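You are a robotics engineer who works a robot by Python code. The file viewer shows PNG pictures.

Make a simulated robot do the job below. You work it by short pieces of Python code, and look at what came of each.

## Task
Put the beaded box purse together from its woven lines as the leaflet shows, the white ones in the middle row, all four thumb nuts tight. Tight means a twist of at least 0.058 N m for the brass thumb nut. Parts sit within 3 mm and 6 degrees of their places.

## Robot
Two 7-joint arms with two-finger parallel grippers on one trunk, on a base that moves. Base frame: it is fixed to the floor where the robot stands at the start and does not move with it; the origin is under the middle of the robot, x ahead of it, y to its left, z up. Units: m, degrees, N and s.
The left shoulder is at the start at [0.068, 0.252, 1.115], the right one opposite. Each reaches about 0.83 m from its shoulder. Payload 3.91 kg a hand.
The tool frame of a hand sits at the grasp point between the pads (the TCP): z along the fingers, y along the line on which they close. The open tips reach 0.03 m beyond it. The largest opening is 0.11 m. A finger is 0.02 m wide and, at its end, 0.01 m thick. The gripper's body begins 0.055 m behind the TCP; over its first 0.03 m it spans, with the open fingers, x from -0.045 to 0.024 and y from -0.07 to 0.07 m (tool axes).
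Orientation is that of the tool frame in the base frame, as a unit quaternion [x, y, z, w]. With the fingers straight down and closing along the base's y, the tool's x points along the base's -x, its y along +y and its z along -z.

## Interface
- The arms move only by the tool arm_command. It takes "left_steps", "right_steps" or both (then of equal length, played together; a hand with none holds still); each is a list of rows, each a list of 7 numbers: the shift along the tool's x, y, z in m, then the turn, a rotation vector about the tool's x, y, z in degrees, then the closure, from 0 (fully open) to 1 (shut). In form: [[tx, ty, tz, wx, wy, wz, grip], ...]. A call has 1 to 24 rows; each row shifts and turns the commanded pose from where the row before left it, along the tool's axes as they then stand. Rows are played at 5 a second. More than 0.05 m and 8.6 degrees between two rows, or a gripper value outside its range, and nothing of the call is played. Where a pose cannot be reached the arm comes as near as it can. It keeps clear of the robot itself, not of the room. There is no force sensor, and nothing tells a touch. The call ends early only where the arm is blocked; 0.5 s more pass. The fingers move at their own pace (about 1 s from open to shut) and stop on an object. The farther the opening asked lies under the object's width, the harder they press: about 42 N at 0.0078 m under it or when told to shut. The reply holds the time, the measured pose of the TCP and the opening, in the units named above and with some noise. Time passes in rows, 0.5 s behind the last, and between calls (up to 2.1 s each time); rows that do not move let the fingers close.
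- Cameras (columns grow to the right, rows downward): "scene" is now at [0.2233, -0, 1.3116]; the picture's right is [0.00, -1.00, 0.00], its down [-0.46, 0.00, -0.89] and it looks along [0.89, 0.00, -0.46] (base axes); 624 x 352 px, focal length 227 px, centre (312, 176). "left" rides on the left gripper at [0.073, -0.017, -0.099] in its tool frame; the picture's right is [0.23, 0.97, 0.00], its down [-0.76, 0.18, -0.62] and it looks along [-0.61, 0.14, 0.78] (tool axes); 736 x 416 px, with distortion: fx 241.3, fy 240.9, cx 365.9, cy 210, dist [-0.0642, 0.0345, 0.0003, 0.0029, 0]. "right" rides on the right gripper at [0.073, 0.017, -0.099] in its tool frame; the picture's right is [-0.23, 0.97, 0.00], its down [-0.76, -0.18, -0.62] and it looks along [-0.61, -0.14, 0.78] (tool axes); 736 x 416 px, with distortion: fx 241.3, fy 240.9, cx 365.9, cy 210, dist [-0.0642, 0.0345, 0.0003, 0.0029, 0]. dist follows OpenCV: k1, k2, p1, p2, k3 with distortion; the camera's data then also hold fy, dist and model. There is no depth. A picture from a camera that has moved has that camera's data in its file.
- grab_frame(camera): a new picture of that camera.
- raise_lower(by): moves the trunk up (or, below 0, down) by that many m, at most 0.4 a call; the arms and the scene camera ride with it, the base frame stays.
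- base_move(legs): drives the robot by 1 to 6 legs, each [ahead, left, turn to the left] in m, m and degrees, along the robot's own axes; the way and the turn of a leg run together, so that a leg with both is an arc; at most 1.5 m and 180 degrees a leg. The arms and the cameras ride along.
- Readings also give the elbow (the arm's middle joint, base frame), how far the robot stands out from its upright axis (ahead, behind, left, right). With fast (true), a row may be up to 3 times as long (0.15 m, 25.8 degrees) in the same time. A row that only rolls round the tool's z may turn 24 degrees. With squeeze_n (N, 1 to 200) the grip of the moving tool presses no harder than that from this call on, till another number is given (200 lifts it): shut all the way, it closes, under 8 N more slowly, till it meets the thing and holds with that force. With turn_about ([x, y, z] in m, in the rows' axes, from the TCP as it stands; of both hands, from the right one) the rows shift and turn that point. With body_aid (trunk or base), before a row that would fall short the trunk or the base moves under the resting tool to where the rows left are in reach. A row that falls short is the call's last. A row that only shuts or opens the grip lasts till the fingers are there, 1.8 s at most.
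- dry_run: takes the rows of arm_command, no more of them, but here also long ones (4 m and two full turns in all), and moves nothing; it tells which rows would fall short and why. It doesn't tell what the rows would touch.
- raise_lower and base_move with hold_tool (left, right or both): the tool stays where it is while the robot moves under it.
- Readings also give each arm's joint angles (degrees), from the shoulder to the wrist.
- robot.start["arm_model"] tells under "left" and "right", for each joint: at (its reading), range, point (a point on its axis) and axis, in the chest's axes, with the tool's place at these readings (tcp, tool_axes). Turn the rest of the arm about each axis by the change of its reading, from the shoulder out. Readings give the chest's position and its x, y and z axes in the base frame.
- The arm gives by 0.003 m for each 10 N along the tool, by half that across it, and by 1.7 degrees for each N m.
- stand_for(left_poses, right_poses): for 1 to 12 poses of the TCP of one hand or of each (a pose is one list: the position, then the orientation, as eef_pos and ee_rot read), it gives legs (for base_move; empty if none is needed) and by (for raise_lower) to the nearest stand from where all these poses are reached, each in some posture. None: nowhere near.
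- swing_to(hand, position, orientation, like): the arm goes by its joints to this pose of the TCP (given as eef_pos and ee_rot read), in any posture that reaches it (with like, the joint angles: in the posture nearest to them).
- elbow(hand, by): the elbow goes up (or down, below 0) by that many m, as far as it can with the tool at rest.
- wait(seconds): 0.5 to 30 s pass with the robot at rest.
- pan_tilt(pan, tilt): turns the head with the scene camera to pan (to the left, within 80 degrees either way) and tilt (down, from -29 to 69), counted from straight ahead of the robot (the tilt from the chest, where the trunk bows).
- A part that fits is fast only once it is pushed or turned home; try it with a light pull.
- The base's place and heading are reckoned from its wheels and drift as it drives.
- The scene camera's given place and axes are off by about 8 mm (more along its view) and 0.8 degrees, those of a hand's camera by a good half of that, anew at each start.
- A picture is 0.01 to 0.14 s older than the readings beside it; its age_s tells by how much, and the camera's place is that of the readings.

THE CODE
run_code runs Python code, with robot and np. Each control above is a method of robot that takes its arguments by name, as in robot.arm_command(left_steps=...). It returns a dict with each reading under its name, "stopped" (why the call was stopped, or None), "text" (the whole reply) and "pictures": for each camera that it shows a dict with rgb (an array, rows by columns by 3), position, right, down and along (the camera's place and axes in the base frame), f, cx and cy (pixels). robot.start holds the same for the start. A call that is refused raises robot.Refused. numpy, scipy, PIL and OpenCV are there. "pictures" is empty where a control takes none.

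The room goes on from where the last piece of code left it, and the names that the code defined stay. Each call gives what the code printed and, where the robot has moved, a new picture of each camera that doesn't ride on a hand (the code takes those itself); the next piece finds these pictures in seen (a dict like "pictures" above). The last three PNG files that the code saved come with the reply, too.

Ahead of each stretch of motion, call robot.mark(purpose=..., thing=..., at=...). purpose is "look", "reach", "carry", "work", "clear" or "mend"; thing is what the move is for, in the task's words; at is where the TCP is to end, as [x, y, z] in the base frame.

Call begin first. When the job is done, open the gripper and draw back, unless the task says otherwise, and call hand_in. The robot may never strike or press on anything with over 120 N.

Request:
begin()

```text
The code runs in /workdir/runs/start0.
time: 0.0
left_eef_pos: [0.2635, 0.1428, 1.1374]
left_ee_rot: [-0.001, 1.0, -0.001, 0.001]
left_width: 0.1099
left_joint angles: [149.8, 40.0, -72.5, 133.6, -46.5, 98.1, -79.1]
left_elbow: [0.2974, 0.4447, 1.2641]
right_eef_pos: [0.3869, -0.1923, 1.1182]
right_ee_rot: [-0.001, 1.0, 0.0, 0.0]
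right_width: 0.1098
right_joint angles: [126.9, 43.2, -62.4, 119.1, -66.8, 115.2, -97.3]
right_elbow: [0.3229, -0.4595, 1.1674]
trunk travel left (down, up): [-0.379, 0.135]
robot x, y, heading: [-0.0023, 0.0005, 0.1]
stands out: [0.435, 0.298, 0.515, 0.535]
chest position: [0.0498, -0.0002, 1.1243]
chest axes: [[0.8777, 0.0, -0.4793], [0.0, 1.0, 0.0], [0.4793, 0.0, 0.8777]]
head pan, tilt: [0.0, 27.1]
at 0 s; pictures: scene
```

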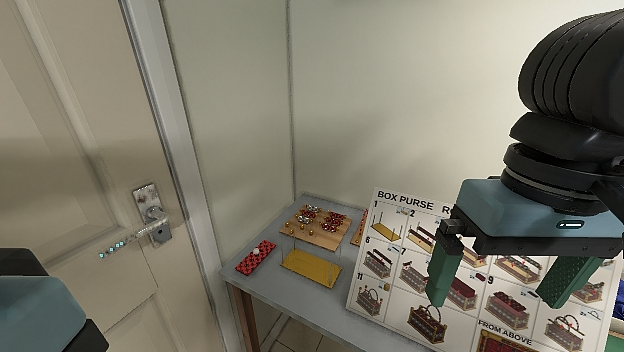

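```python
from PIL import Image
import cv2, json
print(robot.start.keys())
print(robot.start['text'])
print(robot.start['arm_model'])
def save(p,name,scale=1):
    im=Image.fromarray(p['rgb'])
    if scale!=1: im=im.resize((int(im.width*scale),int(im.height*scale)),Image.LANCZOS)
    im.save(name)
for c,s in [('scene',3),('left',2),('right',2)]:
    r=robot.grab_frame(camera=c)
    p=r['pictures'][c]
    print({k:v for k,v in p.items() if k!='rgb'})
    save(p,f'{c}.png',s)
```

```text
dict_keys(['stopped', 'text', 'time', 'left_eef_pos', 'left_ee_rot', 'left_width', 'left_joint angles', 'left_elbow', 'right_eef_pos', 'right_ee_rot', 'right_width', 'right_joint angles', 'right_elbow', 'trunk travel left (down, up)', 'robot x, y, heading', 'stands out', 'chest position', 'chest axes', 'head pan, tilt', 'pictures', 'arm_model'])
time: 0.0
left_eef_pos: [0.2635, 0.1428, 1.1374]
left_ee_rot: [-0.001, 1.0, -0.001, 0.001]
left_width: 0.1099
left_joint angles: [149.8, 40.0, -72.5, 133.6, -46.5, 98.1, -79.1]
left_elbow: [0.2974, 0.4447, 1.2641]
right_eef_pos: [0.3869, -0.1923, 1.1182]
right_ee_rot: [-0.001, 1.0, 0.0, 0.0]
right_width: 0.1098
right_joint angles: [126.9, 43.2, -62.4, 119.1, -66.8, 115.2, -97.3]
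right_elbow: [0.3229, -0.4595, 1.1674]
trunk travel left (down, up): [-0.379, 0.135]
robot x, y, heading: [-0.0023, 0.0005, 0.1]
stands out: [0.435, 0.298, 0.515, 0.535]
chest position: [0.0498, -0.0002, 1.1243]
chest axes: [[0.8777, 0.0, -0.4793], [0.0, 1.0, 0.0], [0.4793, 0.0, 0.8777]]
head pan, tilt: [0.0, 27.1]
{'left': {'at': [149.77, 39.97, -72.51, 133.58, -46.48, 98.08, -79.14], 'range': [[-66.0, 170.0], [-23.0, 147.0], [-147.0, 147.0], [2.0, 144.0], [-164.0, 164.0], [-115.0, 115.0], [-172.0, 172.0]], 'point': [[0.02, 0.182, 0.0], [0.02, 0.252, 0.0], [0.0585, 0.3161, 0.0661], [0.1499, 0.4439, 0.2408], [0.1366, 0.3471, 0.2729], [0.0884, 0.144, 0.2805], [0.1148, 0.1439, 0.2323]], 'axis': [[0.0, -1.0, 0.0], [-0.864, 0.0, 0.5034], [-0.3858, -0.6424, -0.6622], [0.9213, -0.2303, -0.3133], [0.2306, 0.9723, -0.0366], [0.8614, -0.1866, 0.4723], [-0.4804, 0.0024, 0.8771]], 'slides': [False, False, False, False, False, False, False], 'tcp': [0.1797, 0.1435, 0.1139], 'tool_axes': [[-0.8771, -0.0019, -0.4804], [-0.0005, 1.0, -0.003], [0.4804, -0.0024, -0.8771]]}, 'right': {'at': [126.91, 43.2, -62.44, 119.12, -66.78, 115.16, -97.32], 'range': [[-66.0, 170.0], [-23.0, 147.0], [-147.0, 147.0], [2.0, 144.0], [-164.0, 164.0], [-115.0, 115.0], [-172.0, 172.0]], 'point': [[0.02, -0.182, 0.0], [0.02, -0.252, 0.0], [0.0782, -0.3203, 0.0437], [0.2202, -0.4604, 0.1677], [0.2284, -0.3807, 0.2321], [0.207, -0.1932, 0.3216], [0.2334, -0.1932, 0.2733]], 'axis': [[0.0, -1.0, 0.0], [0.6006, 0.0, -0.7996], [0.5828, -0.6846, 0.4378], [-0.7857, -0.3373, 0.5186], [-0.1024, 0.8976, 0.4287], [-0.8705, 0.1277, -0.4754], [0.4793, 0.0002, -0.8776]], 'slides': [False, False, False, False, False, False, False], 'tcp': [0.2981, -0.1932, 0.1549], 'tool_axes': [[-0.8776, 0.0002, -0.4793], [0.0001, 1.0, 0.0002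], [0.4793, 0.0002, -0.8776]]}}
{'position': array([ 0.2233, -0.    ,  1.3116]), 'right': array([ 0., -1.,  0.]), 'down': array([-0.4558,  0.    , -0.8901]), 'along': array([ 0.8901,  0.    , -0.4558]), 'f': 226.8, 'cx': 312.0, 'cy': 176.0, 'age_s': 0.028}
{'position': array([0.1883, 0.127 , 1.238 ]), 'right': array([-0.229 ,  0.9734, -0.0038]), 'down': array([0.7607, 0.1814, 0.6233]), 'along': array([ 0.6074,  0.1399, -0.7819]), 'f': 241.3, 'cx': 365.9, 'cy': 210.0, 'fy': 240.9, 'dist': array([-0.0642,  0.0345,  0.0003,  0.0029,  0.    ]), 'model': 'radial', 'age_s': 0.046}
{'position': array([ 0.3136, -0.1763,  1.2169]), 'right': array([2.264e-01, 9.740e-01, 6.000e-04]), 'down': array([ 0.7619, -0.1775,  0.6229]), 'along': array([ 0.6068, -0.1406, -0.7822]), 'f': 241.3, 'cx': 365.9, 'cy': 210.0, 'fy': 240.9, 'dist': array([-0.0642,  0.0345,  0.0003,  0.0029,  0.    ]), 'model': 'radial', 'age_s': 0.038}
at 0 s; pictures: scene.png, left.png, right.png
```

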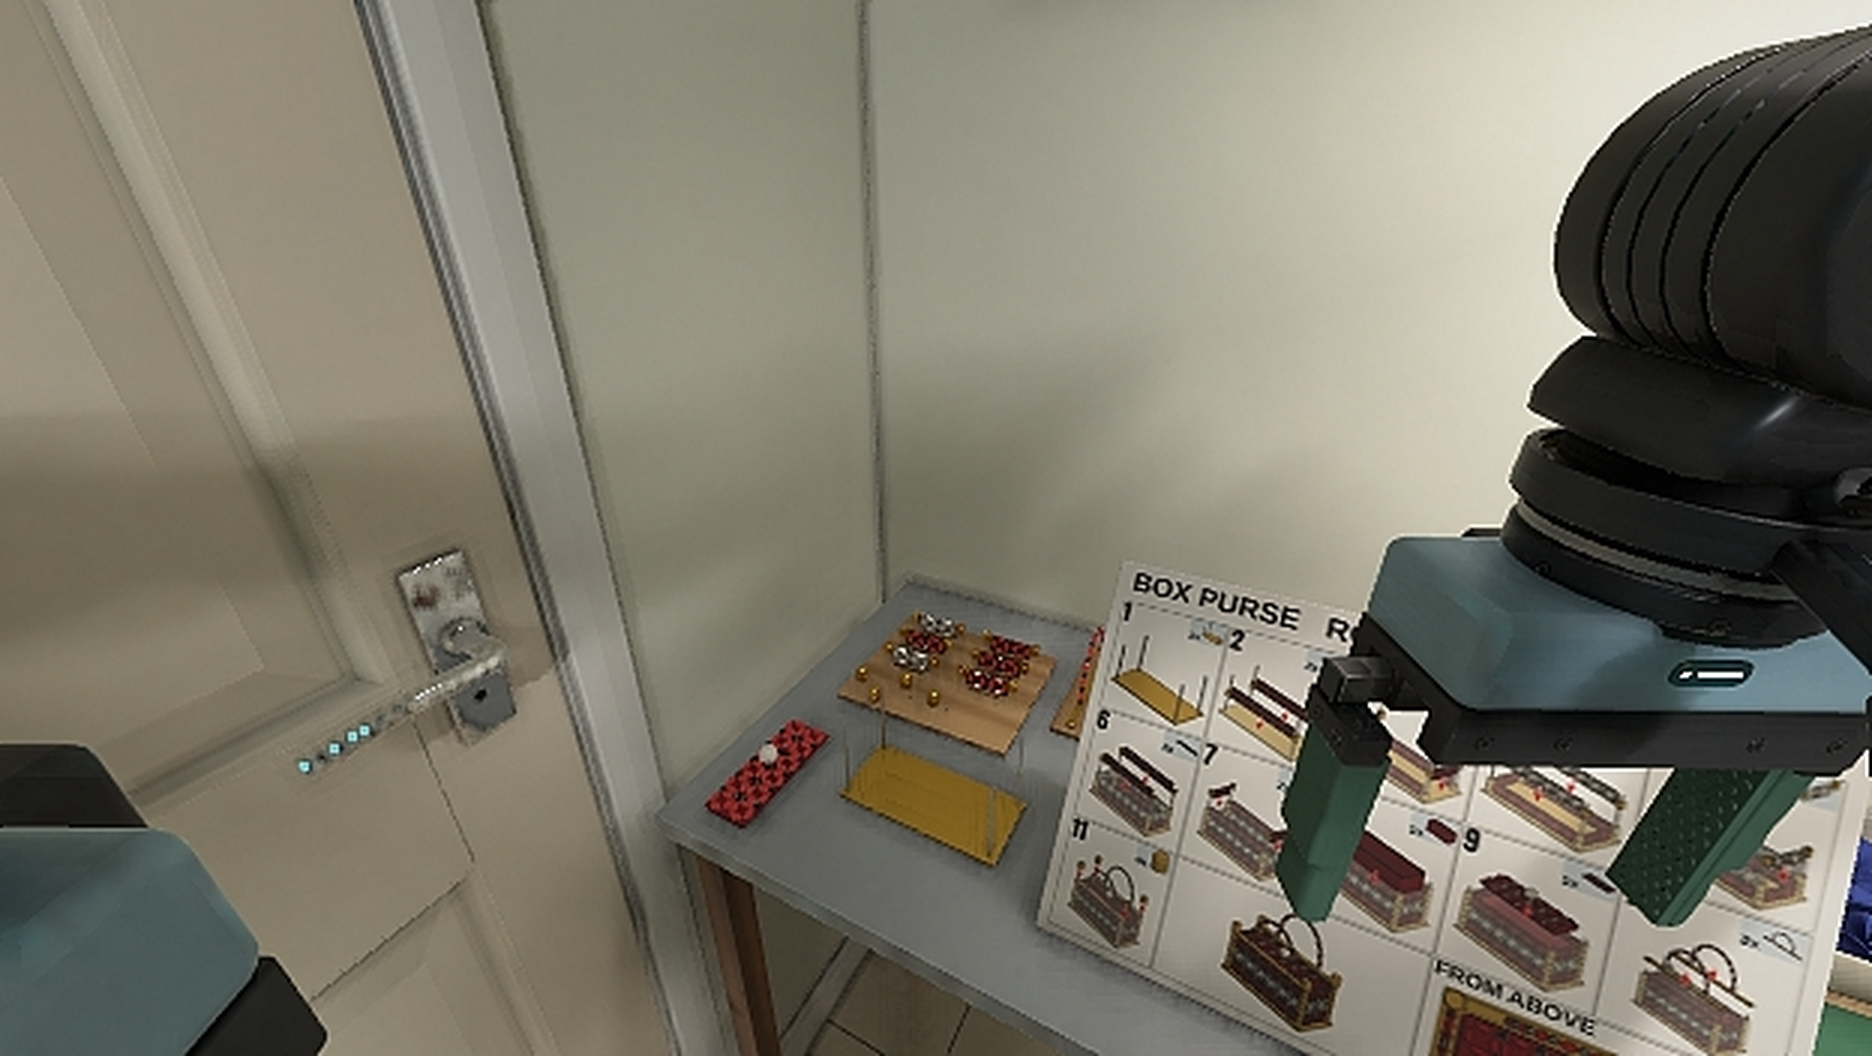

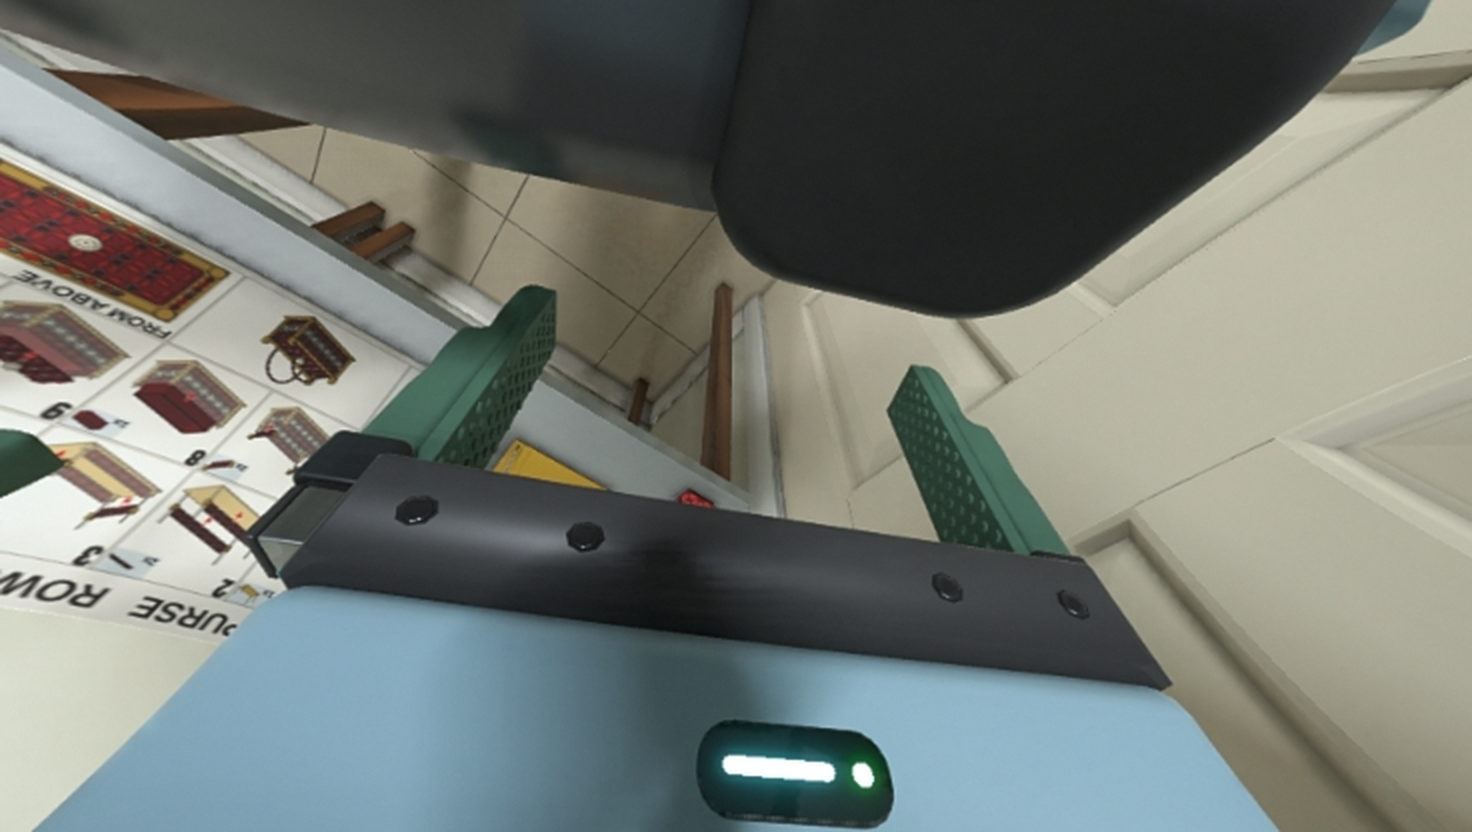

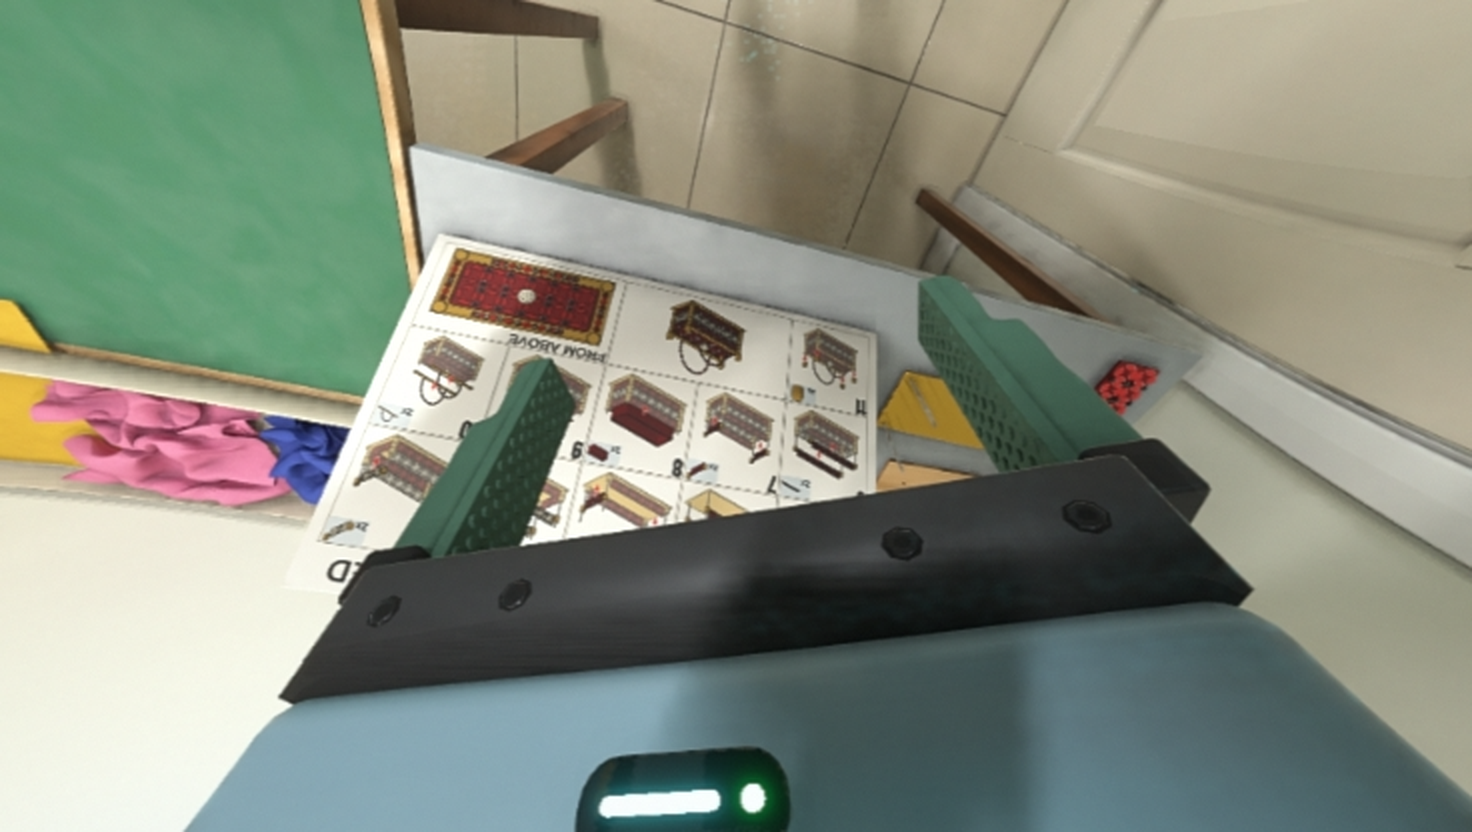

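```python
P0={c:robot.grab_frame(camera=c)['pictures'][c] for c in ['scene','left','right']}
robot.mark(purpose="look",thing="table with the purse parts and leaflet",at=[0.2635,0.1428,1.1374])
r=robot.pan_tilt(pan=-12,tilt=48)
print(r['text'])
p=robot.grab_frame(camera='scene')['pictures']['scene']
P1=p
save(p,'scene.png',3)
```

```text
time: 1.0
left_eef_pos: [0.2635, 0.1429, 1.1374]
left_ee_rot: [-0.001, 1.0, -0.001, 0.001]
left_width: 0.1099
left_joint angles: [149.8, 40.0, -72.5, 133.6, -46.5, 98.1, -79.1]
left_elbow: [0.2974, 0.4447, 1.2641]
right_eef_pos: [0.3869, -0.1923, 1.1181]
right_ee_rot: [-0.001, 1.0, 0.0, 0.0]
right_width: 0.1098
right_joint angles: [126.9, 43.2, -62.4, 119.1, -66.8, 115.2, -97.3]
right_elbow: [0.3229, -0.4595, 1.1674]
trunk travel left (down, up): [-0.379, 0.135]
robot x, y, heading: [-0.0023, 0.0005, 0.1]
stands out: [0.435, 0.298, 0.515, 0.535]
chest position: [0.0498, -0.0002, 1.1243]
chest axes: [[0.8777, 0.0, -0.4793], [0.0, 1.0, 0.0], [0.4793, 0.0, 0.8777]]
head pan, tilt: [0.0, 27.1]
cut short: leg 1
at 1 s; pictures: scene, scene.png
```

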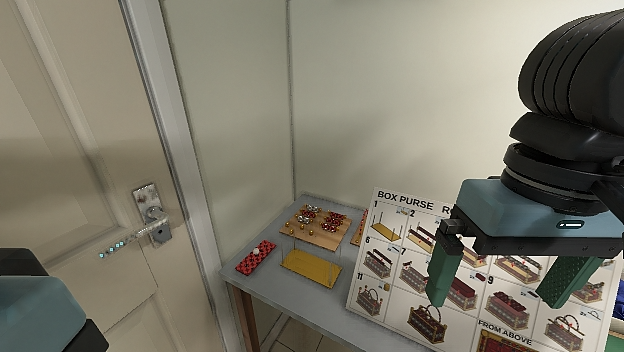

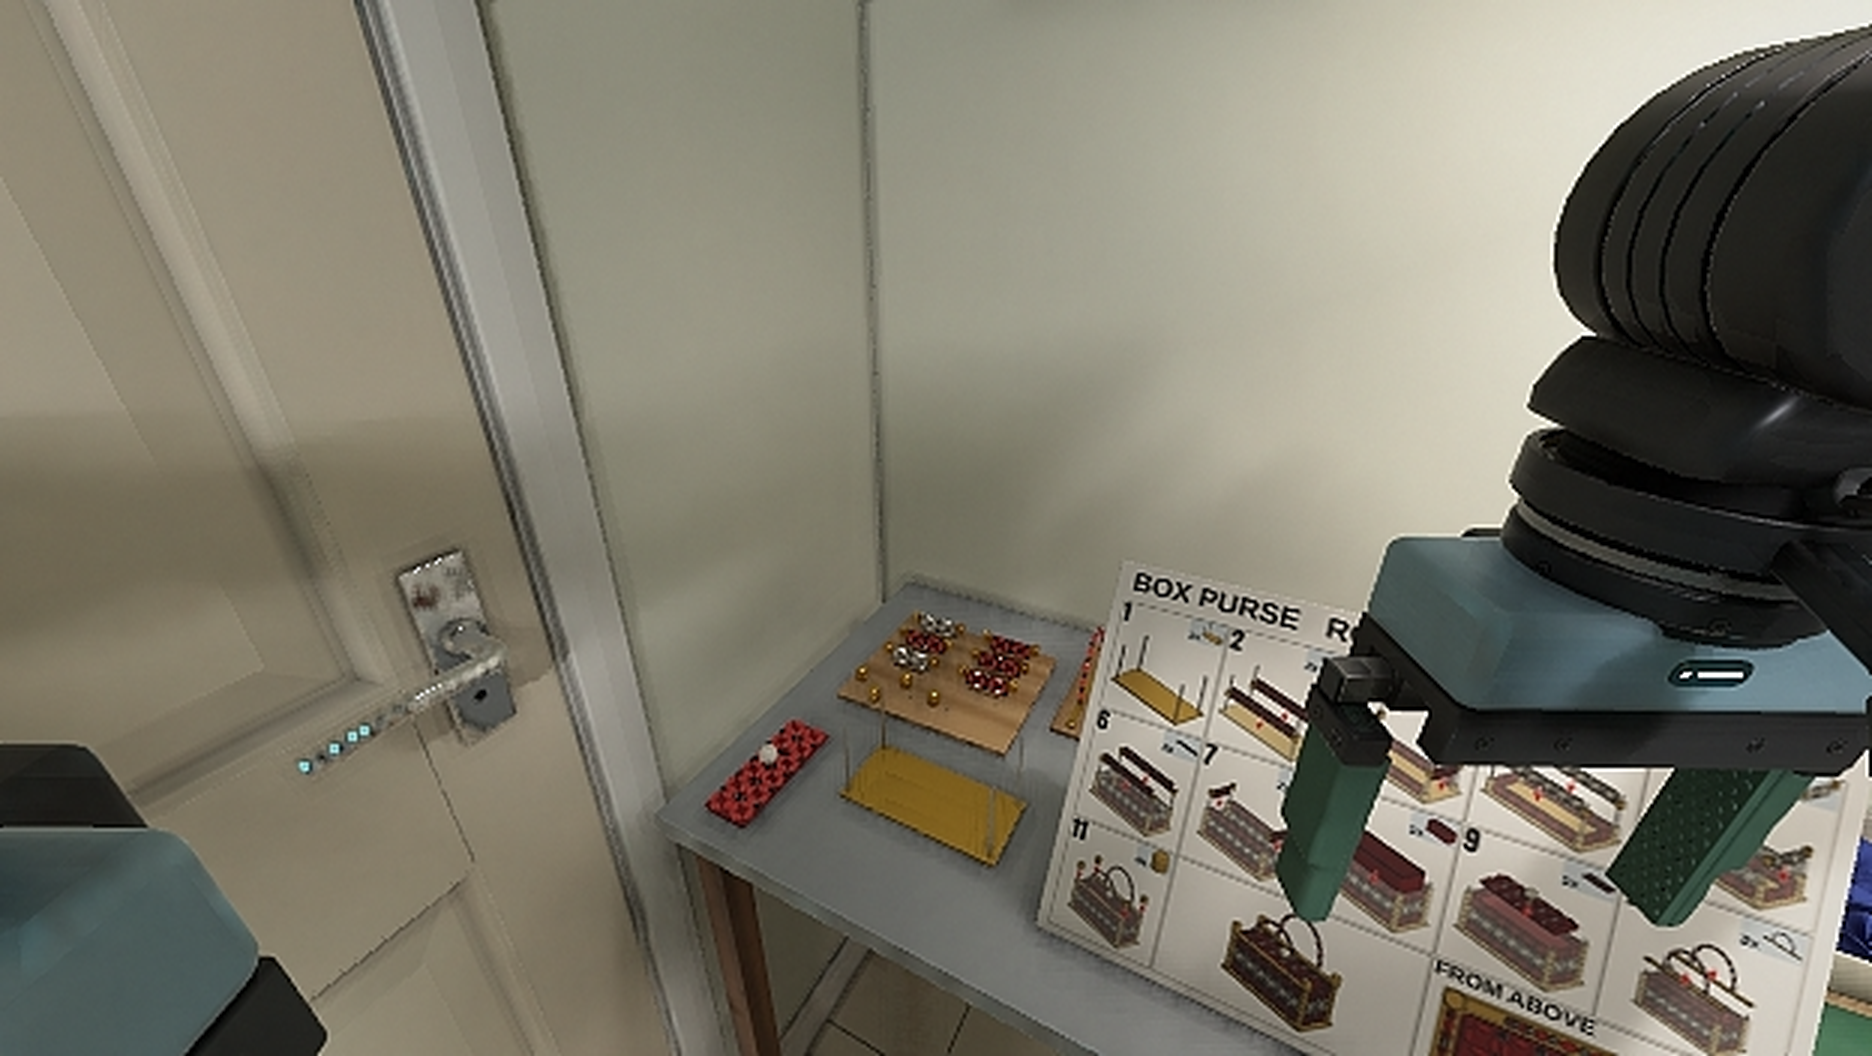

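```python
print(r['stopped'], r.keys())
from scipy.spatial.transform import Rotation as Rot
def ray(p,u,v):
    if 'dist' in p:
        K=np.array([[p['f'],0,p['cx']],[0,p['fy'],p['cy']],[0,0,1]])
        x,y=cv2.undistortPointsIter(np.array([[[u,v]]],float),K,np.array(p['dist']),None,None,(3,50,1e-10))[0,0]
    else:
        x,y=(u-p['cx'])/p['f'],(v-p['cy'])/p['f']
    d=x*np.array(p['right'])+y*np.array(p['down'])+np.array(p['along'])
    return np.array(p['position']),d/np.linalg.norm(d)
def proj(p,X):
    X=np.atleast_2d(np.array(X,float))-np.array(p['position'])
    c=np.stack([X@p['right'],X@p['down'],X@p['along']],1)
    x=c[:,0]/c[:,2];y=c[:,1]/c[:,2]
    if 'dist' in p:
        k1,k2,p1,p2,k3=p['dist'];r2=x*x+y*y
        s=1+k1*r2+k2*r2*r2+k3*r2**3
        xd=x*s+2*p1*x*y+p2*(r2+2*x*x); yd=y*s+p1*(r2+2*y*y)+2*p2*x*y
        return np.stack([p['f']*xd+p['cx'],p['fy']*yd+p['cy']],1)
    return np.stack([p['f']*x+p['cx'],p['f']*y+p['cy']],1)
def tri(obs):
    A=np.zeros((3,3));b=np.zeros(3);rs=[]
    for p,u,v in obs:
        o,d=ray(p,u,v);M=np.eye(3)-np.outer(d,d);A+=M;b+=M@o;rs.append((o,d))
    X=np.linalg.solve(A,b)
    return X,[np.linalg.norm(np.cross(X-o,d)) for o,d in rs]
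def onz(p,u,v,z):
    o,d=ray(p,u,v);return o+d*(z-o[2])/d[2]
np.set_printoptions(precision=4,suppress=True,linewidth=160)
S,L,R=P0['scene'],P0['left'],P0['right']
print('table corner',tri([(S,657/3,815/3),(R,1203/2,348/2)]))
print('leaflet bl',tri([(S,1037/3,921/3),(R,877/2,332/2),(L,418/2,368/2)]))
print('base corner',tri([(S,996/3,865/3),(R,907/2,371/2),(L,517/2,439/2)]))
print('lid corner',tri([(S,744/3,828/3),(R,1118/2,361/2)]))
```

```text
None dict_keys(['stopped', 'text', 'time', 'left_eef_pos', 'left_ee_rot', 'left_width', 'left_joint angles', 'left_elbow', 'right_eef_pos', 'right_ee_rot', 'right_width', 'right_joint angles', 'right_elbow', 'trunk travel left (down, up)', 'robot x, y, heading', 'stands out', 'chest position', 'chest axes', 'head pan, tilt', 'cut short', 'pictures'])
table corner (array([0.6889, 0.2736, 0.7569]), [np.float64(1.77619649002989e-05), np.float64(1.7761964900244087e-05)])
leaflet bl (array([ 0.5067, -0.094 ,  0.866 ]), [np.float64(0.026152354257809877), np.float64(0.017671126962496543), np.float64(0.024059540775326186)])
base corner (array([ 0.6313, -0.0528,  0.7756]), [np.float64(0.008776663616573489), np.float64(0.002258133604170393), np.float64(0.008099305182361427)])
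lid corner (array([0.683 , 0.1868, 0.7531]), [np.float64(0.00467311352573231), np.float64(0.00467311352573231)])
at 1 s; pictures: none, as the robot has not moved
```

```python
z=0.756
for n,(p,u,v) in {'fl':(S,657/3,815/3),'fr':(R,412/2,147/2),'bl':(S,908/3,573/3),'front2':(S,1100/3,1050/3),'back2':(S,1100/3,625/3),
 'baseFL':(S,840/3,796/3),'baseFR':(S,996/3,865/3),'baseBR':(S,1027/3,806/3),'baseBL':(S,884/3,746/3),
 'tray':(S,838/3,696/3),'tray2':(S,1003/3,754/3),'tray3':(S,1055/3,657/3),'tray4':(S,916/3,613/3),'tray2b':(S,1051/3,730/3),
 'leafBL':(S,1037/3,921/3),'leafBLr':(R,877/2,332/2),'leafBR':(R,440/2,234/2)}.items():
    print(n,onz(p,u,v,z))
print(tri([(S,1037/3,921/3),(R,877/2,332/2)]))
print(tri([(S,1037/3,921/3),(L,418/2,368/2)]))
print('panel 11',tri([(S,1110/3,912/3),(R,832/2,354/2)]))
print('final',tri([(S,1280/3,980/3),(R,706/2,330/2),(L,312/2,348/2)]))
print('p8',tri([(S,1385/3,885/3),(R,648/2,408/2),(L,190/2,397/2)]))
im=Image.fromarray(R['rgb']).rotate(180).crop((280,110,620,310)).resize((1700,1000),Image.LANCZOS);im.save('a.png')
im=Image.fromarray(S['rgb']).crop((220,170,460,352)).resize((1440,1092),Image.LANCZOS);im.save('b.png')
```

```text
fl [0.6897 0.2741 0.756 ]
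fr [ 0.3152 -0.4601  0.756 ]
bl [1.1516 0.0444 0.756 ]
front2 [ 0.487  -0.1176  0.756 ]
back2 [ 1.0101 -0.2298  0.756 ]
baseFL [0.7129 0.0972 0.756 ]
baseFR [ 0.6349 -0.0546  0.756 ]
baseBR [ 0.7005 -0.0907  0.756 ]
baseBL [0.7812 0.0573 0.756 ]
tray [0.8628 0.1185 0.756 ]
tray2 [ 0.7695 -0.0728  0.756 ]
tray3 [ 0.9382 -0.1556  0.756 ]
tray4 [1.0397 0.0288 0.756 ]
tray2b [ 0.8057 -0.1304  0.756 ]
leafBL [ 0.5824 -0.085   0.756 ]
leafBLr [ 0.5888 -0.0805  0.756 ]
leafBR [ 0.3863 -0.4796  0.756 ]
(array([ 0.579 , -0.0833,  0.7666]), [np.float64(0.0029605152207439244), np.float64(0.00296051522074398)])
(array([ 0.4444, -0.0597,  0.9411]), [np.float64(0.015965742633411113), np.float64(0.01596574263341107)])
panel 11 (array([ 0.5667, -0.136 ,  0.8041]), [np.float64(0.006899095816904725), np.float64(0.006899095816904676)])
final (array([ 0.5154, -0.2448,  0.8124]), [np.float64(0.010628339197070655), np.float64(0.003509768261144116), np.float64(0.009421384992266382)])
p8 (array([ 0.5311, -0.2978,  0.8952]), [np.float64(0.012214521468824714), np.float64(0.0031210276972325553), np.float64(0.009997112875661136)])
at 1 s; pictures: a.png, b.png
```

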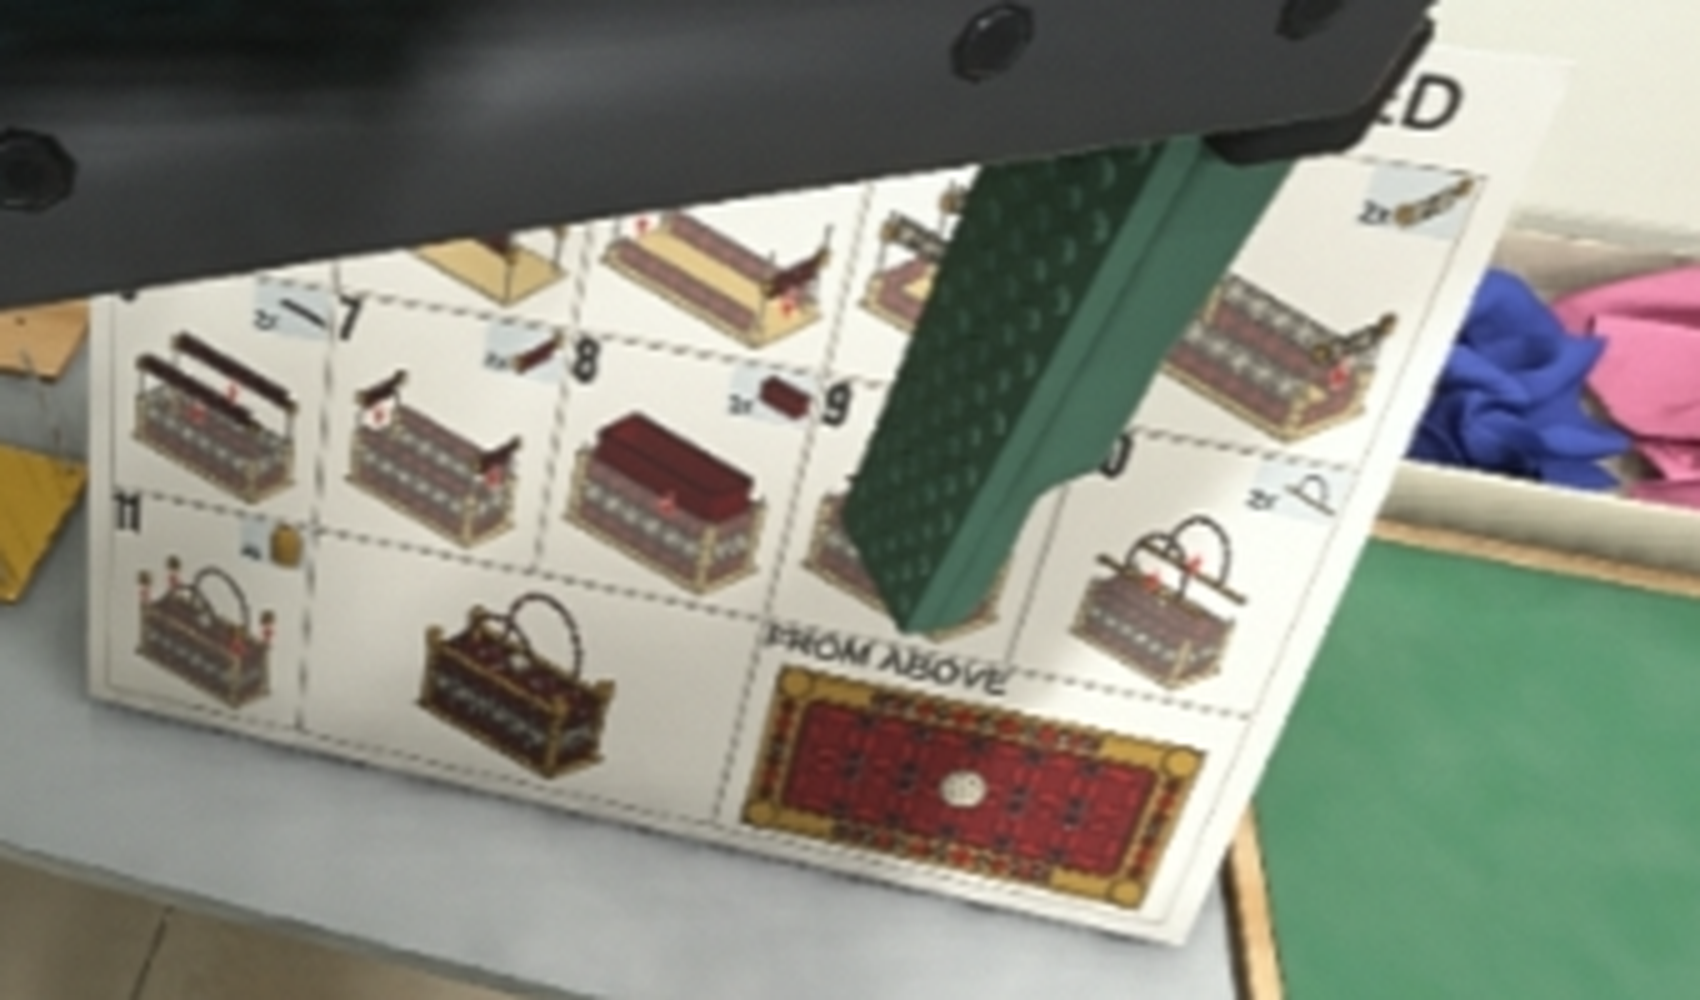

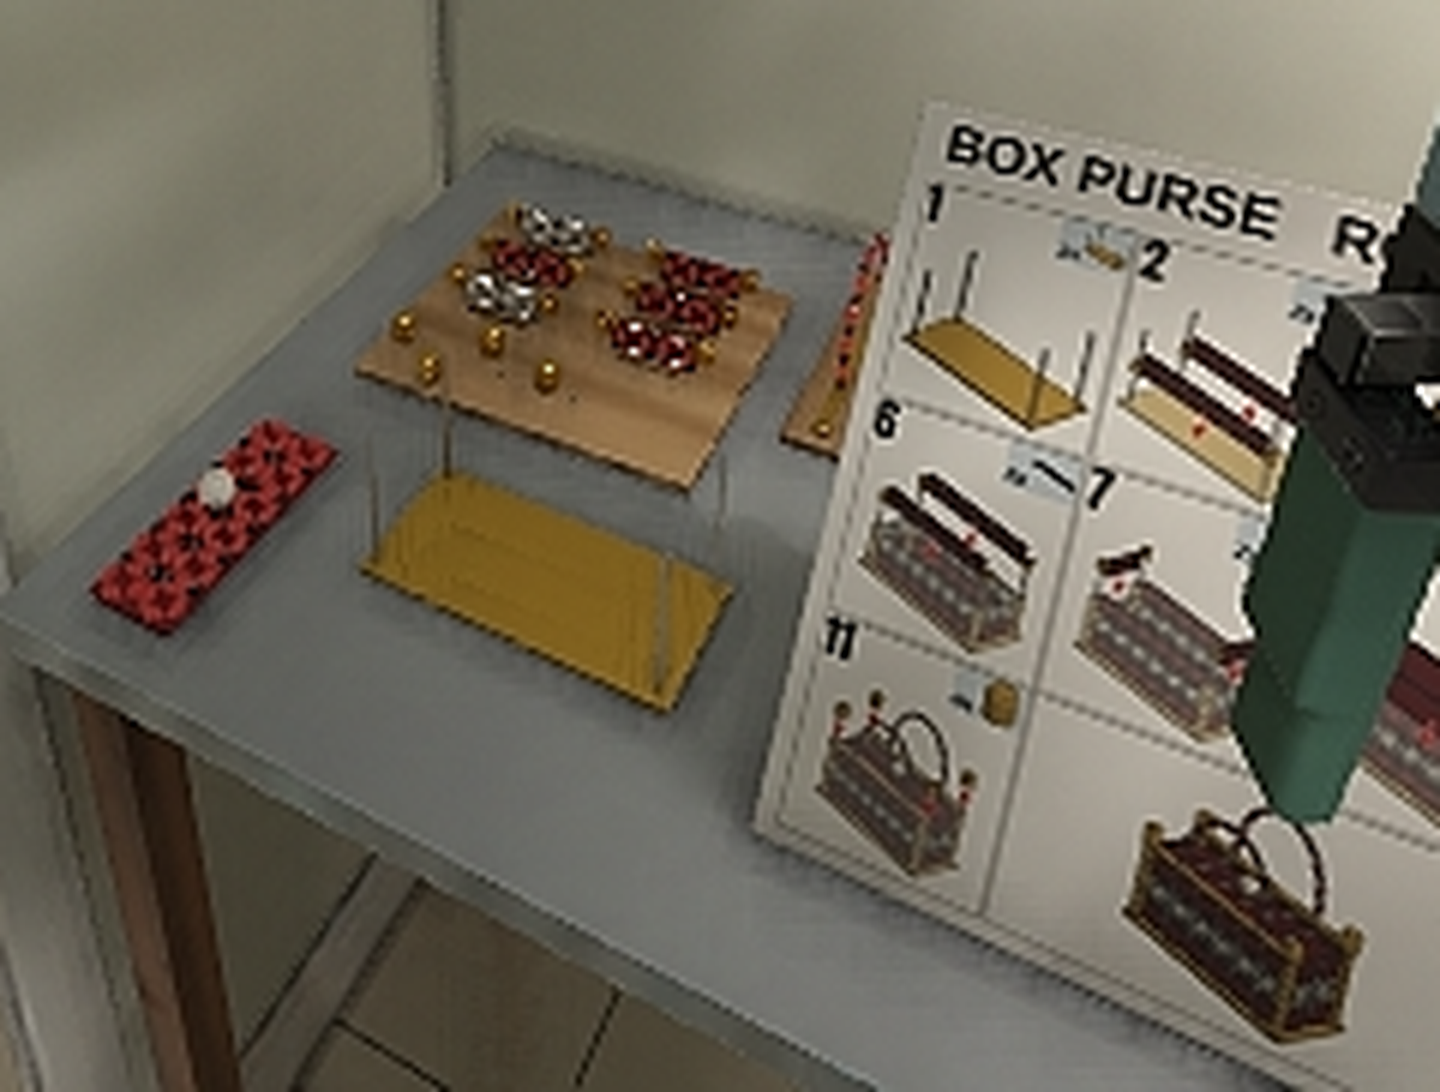

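```python
th=np.radians(-27.0)
A_=np.array([np.cos(th),np.sin(th),0]);L_=np.array([-np.sin(th),np.cos(th),0])
def T(X): X=np.array(X);return np.array([X@A_,X@L_,X[2]])
print('floor/wall R',[T(onz(R,u/2,v/2,0)) for u,v in [(965,186),(925,262),(1005,113),(1060,15)]])
print('floor/wall L',[T(onz(L,u/2,v/2,0)) for u,v in [(650,405),(705,345),(590,368),(420,258),(750,290)]])
print('leg feet R',[T(onz(R,u/2,v/2,0)) for u,v in [(922,192),(622,110),(595,25)]])
print('leg feet L',[T(onz(L,u/2,v/2,0)) for u,v in [(724,286),(643,381),(410,230),(378,210)]])
# leaflet: top-left corner on the plane l = const
o,d=ray(S,1123/3,561/3); 
for l in [0.185,0.19,0.195]:
    t=(l-o@L_)/(d@L_);print('TL',T(o+t*d))
o,d=ray(R,287/2,588/2)
for l in [-0.25,-0.255]:
    t=(l-o@L_)/(d@L_);print('TR',T(o+t*d))
# wall corner line in the scene
for u,v in [(865,10),(882,590)]:
    o,d=ray(S,u/3,v/3)
    for a in [1.02,1.04,1.06]:
        t=(a-o@A_)/(d@A_);print('corner',T(o+t*d))
# door handle
for u,v in [(305,770),(490,650)]:
    o,d=ray(S,u/3,v/3)
    for l in [0.55,0.6]:
        t=(l-o@L_)/(d@L_);print('handle',T(o+t*d))
for n,X in {'fl':[0.6897,0.2741,z],'bl':[1.1516,0.0444,z],'base':[0.707,0.002,z],'elbowL':[0.2974,0.4447,1.26],'tray2':[0.8057,-0.1304,z]}.items(): print(n,T(X))
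print(robot.stand_for.__doc__)
```

```text
floor/wall R [array([0.4816, 0.5816, 0.    ]), array([0.673 , 0.5768, 0.    ]), array([0.327 , 0.5881, 0.    ]), array([0.16  , 0.5954, 0.    ])]
floor/wall L [array([0.9898, 0.5925, 0.    ]), array([0.7028, 0.5913, 0.    ]), array([0.9918, 0.3722, 0.    ]), array([ 0.9837, -0.1554,  0.    ]), array([0.4902, 0.5784, 0.    ])]
leg feet R [array([0.5194, 0.4892, 0.    ]), array([ 0.5223, -0.2203,  0.    ]), array([ 0.3895, -0.289 ,  0.    ])]
leg feet L [array([0.5269, 0.5173, 0.    ]), array([0.9267, 0.5233, 0.    ]), array([ 0.9262, -0.2003,  0.    ]), array([ 0.9281, -0.2794,  0.    ])]
TL [0.7024 0.185  1.0319]
TL [0.7325 0.19   1.0152]
TL [0.7626 0.195  0.9984]
TR [ 0.726  -0.25    1.0325]
TR [ 0.7338 -0.255   1.0286]
corner [1.02   0.6109 1.4843]
corner [1.04   0.6233 1.4885]
corner [1.06   0.6357 1.4927]
corner [1.02   0.6213 0.6994]
corner [1.04   0.6339 0.6845]
corner [1.06   0.6466 0.6696]
handle [0.2872 0.55   1.0121]
handle [0.2971 0.6    0.9787]
handle [0.3983 0.55   1.0213]
handle [0.4206 0.6    0.989 ]
fl [0.4901 0.5573 0.756 ]
bl [1.0059 0.5624 0.756 ]
base [0.629  0.3228 0.756 ]
elbowL [0.0631 0.5312 1.26  ]
tray2 [0.7771 0.2496 0.756 ]
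None
at 1 s; pictures: none, as the robot has not moved
```

```python
robot.mark(purpose="reach",thing="table with the purse parts",at=[0.39,-0.03,1.137])
r=robot.base_move(legs=[[0.10,-0.01,-27.0]])
print(r['text'])
P2={c:robot.grab_frame(camera=c)['pictures'][c] for c in ['scene','left','right']}
save(P2['scene'],'scene.png',3);save(P2['left'],'left.png',2);save(P2['right'],'right.png',2)
```

```text
time: 2.9
left_eef_pos: [0.3895, -0.0262, 1.1385]
left_ee_rot: [0.238, 0.971, -0.002, 0.001]
left_width: 0.1099
left_joint angles: [149.8, 40.0, -72.5, 133.6, -46.5, 98.1, -79.1]
left_elbow: [0.5592, 0.2207, 1.2647]
right_eef_pos: [0.3439, -0.3811, 1.1173]
right_ee_rot: [0.239, 0.971, 0.0, 0.0]
right_width: 0.1098
right_joint angles: [126.9, 43.2, -62.4, 119.1, -66.8, 115.1, -97.3]
right_elbow: [0.1647, -0.591, 1.1645]
trunk travel left (down, up): [-0.379, 0.135]
robot x, y, heading: [0.0953, -0.0284, -27.7]
stands out: [0.434, 0.299, 0.515, 0.535]
chest position: [0.1342, -0.0545, 1.124]
chest axes: [[0.7775, -0.4081, -0.4785], [0.4646, 0.8855, -0.0003], [0.4239, -0.2221, 0.8781]]
head pan, tilt: [0.0, 27.1]
at 3 s; pictures: scene, scene.png, left.png, right.png
```

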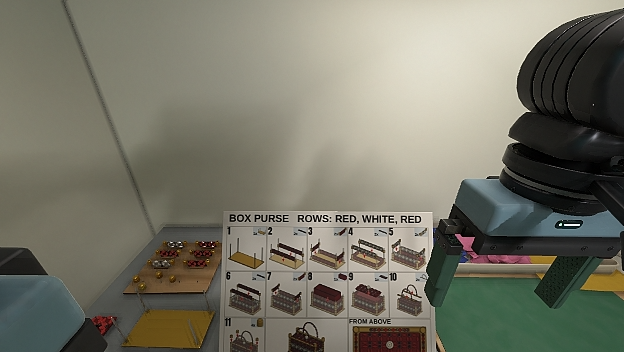

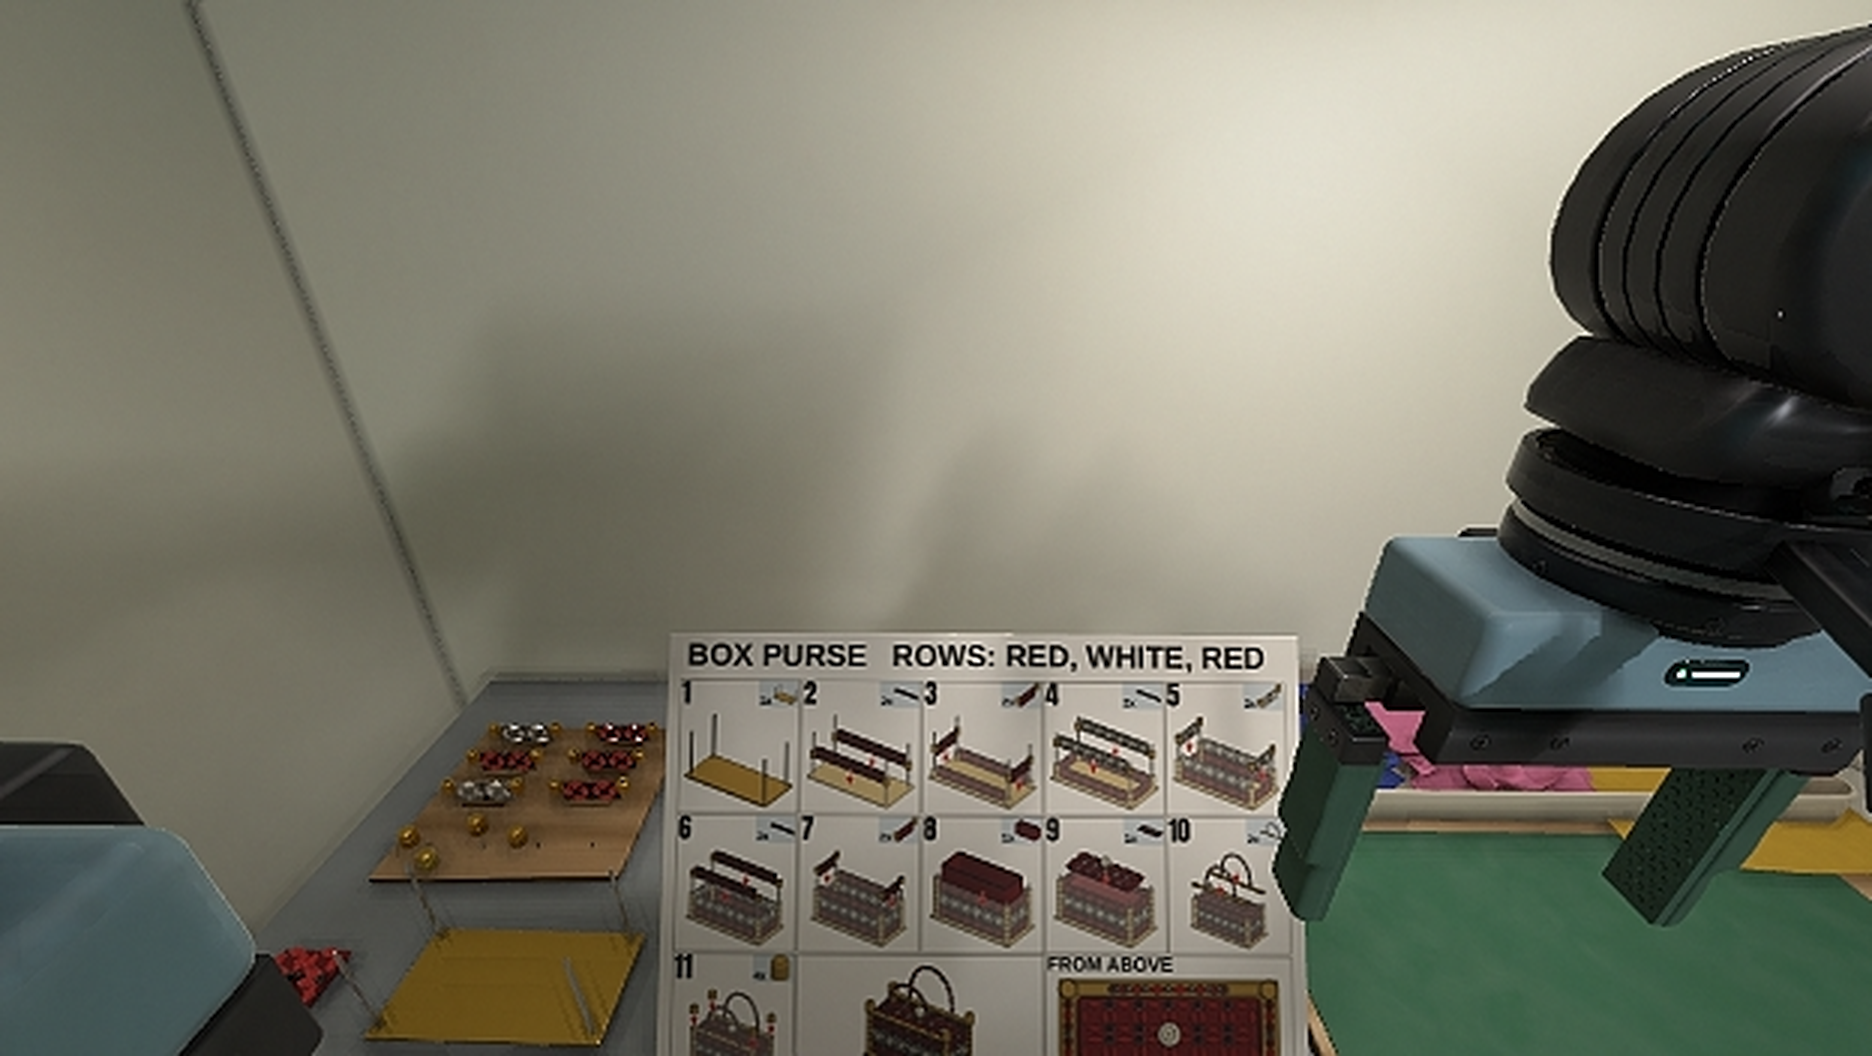

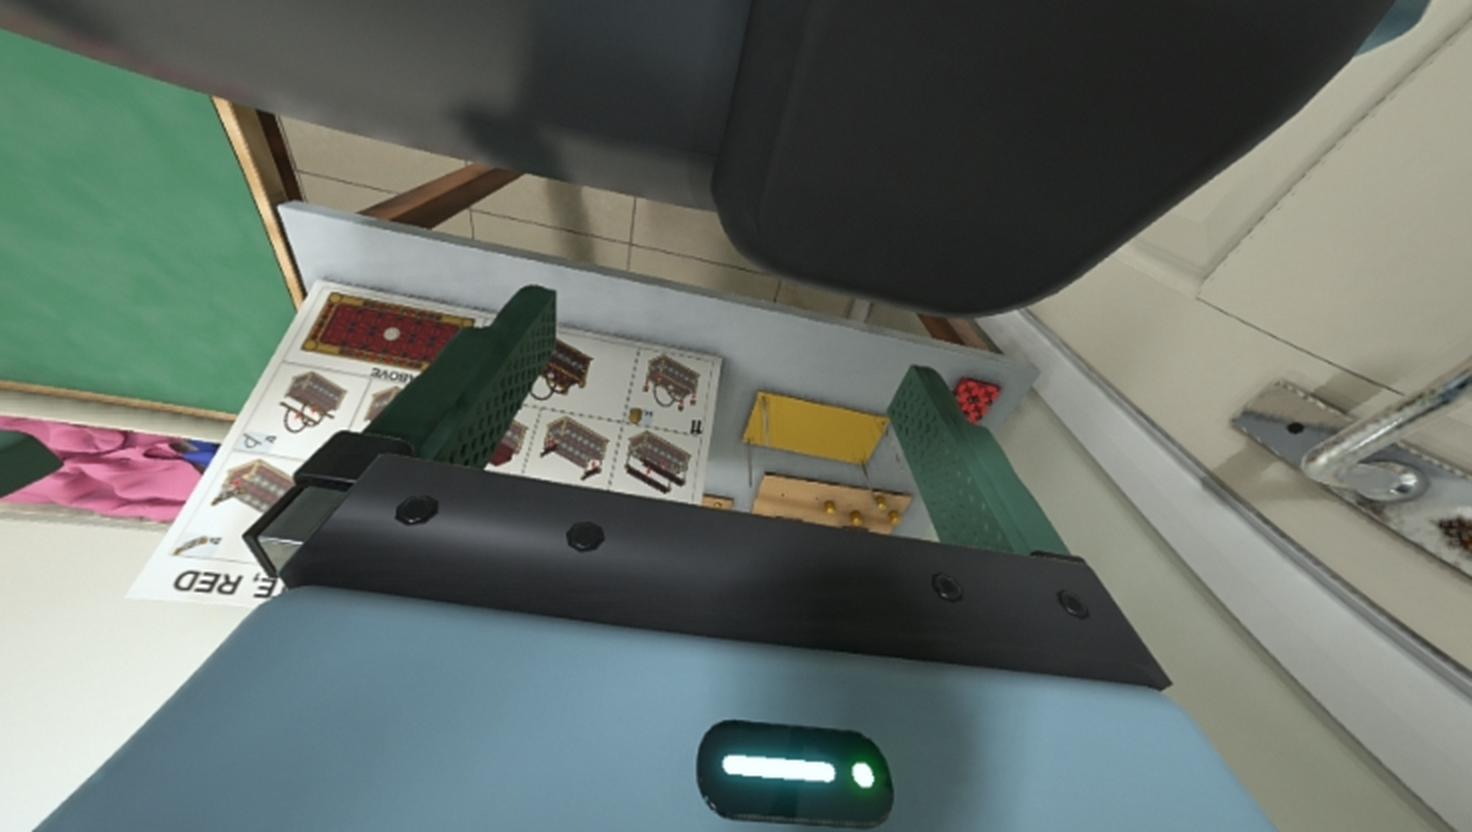

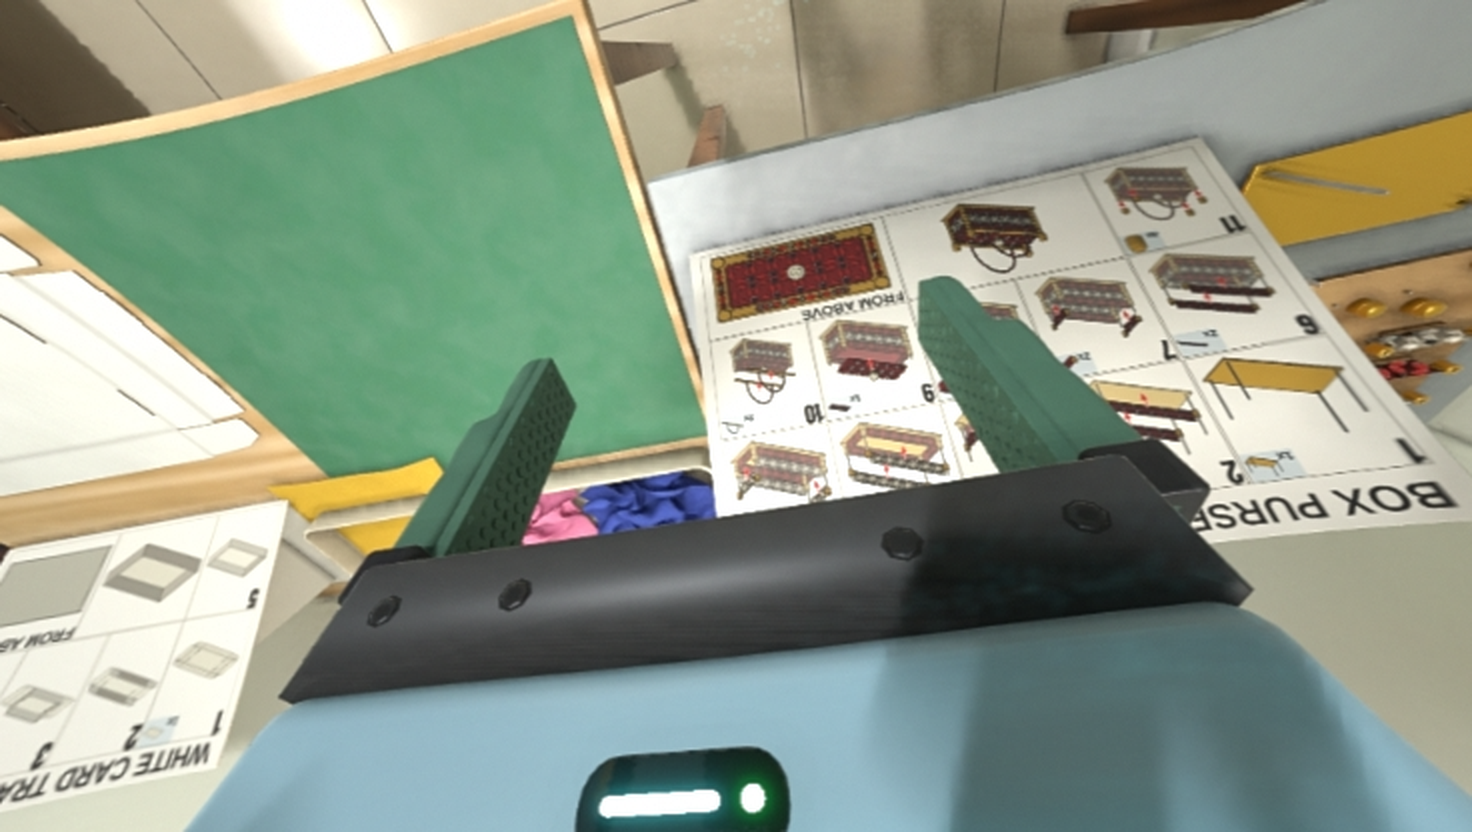

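```python
def grab(c,n=1):
    ps=[robot.grab_frame(camera=c)['pictures'][c] for _ in range(n)]
    p=dict(ps[-1]); 
    if n>1:
        p['rgb']=np.mean([q['rgb'].astype(float) for q in ps],0).round().astype(np.uint8)
        for k in ['position','right','down','along']: p[k]=np.mean([q[k] for q in ps],0)
    return p
def crop(p,box,s,name,rot=0,gamma=1.0):
    a=p['rgb']
    if gamma!=1: a=(255*(a/255.)**gamma).astype(np.uint8)
    im=Image.fromarray(a).crop(box);im=im.resize((int(im.width*s),int(im.height*s)),Image.BICUBIC)
    if rot: im=im.rotate(rot,expand=True)
    im.save(name)
S2=grab('scene',6);R2=grab('right',6);L2=grab('left',6)
crop(S2,(215,205,440,352),8,'a.png',gamma=0.8)
crop(R2,(335,60,736,280),4.6,'b.png',rot=180,gamma=0.9)
crop(S2,(80,215,235,352),8,'c.png',gamma=0.8)
print(robot.grab_frame(camera='scene')['text'])
```

```text
taken
at 3 s; pictures: a.png, b.png, c.png
```

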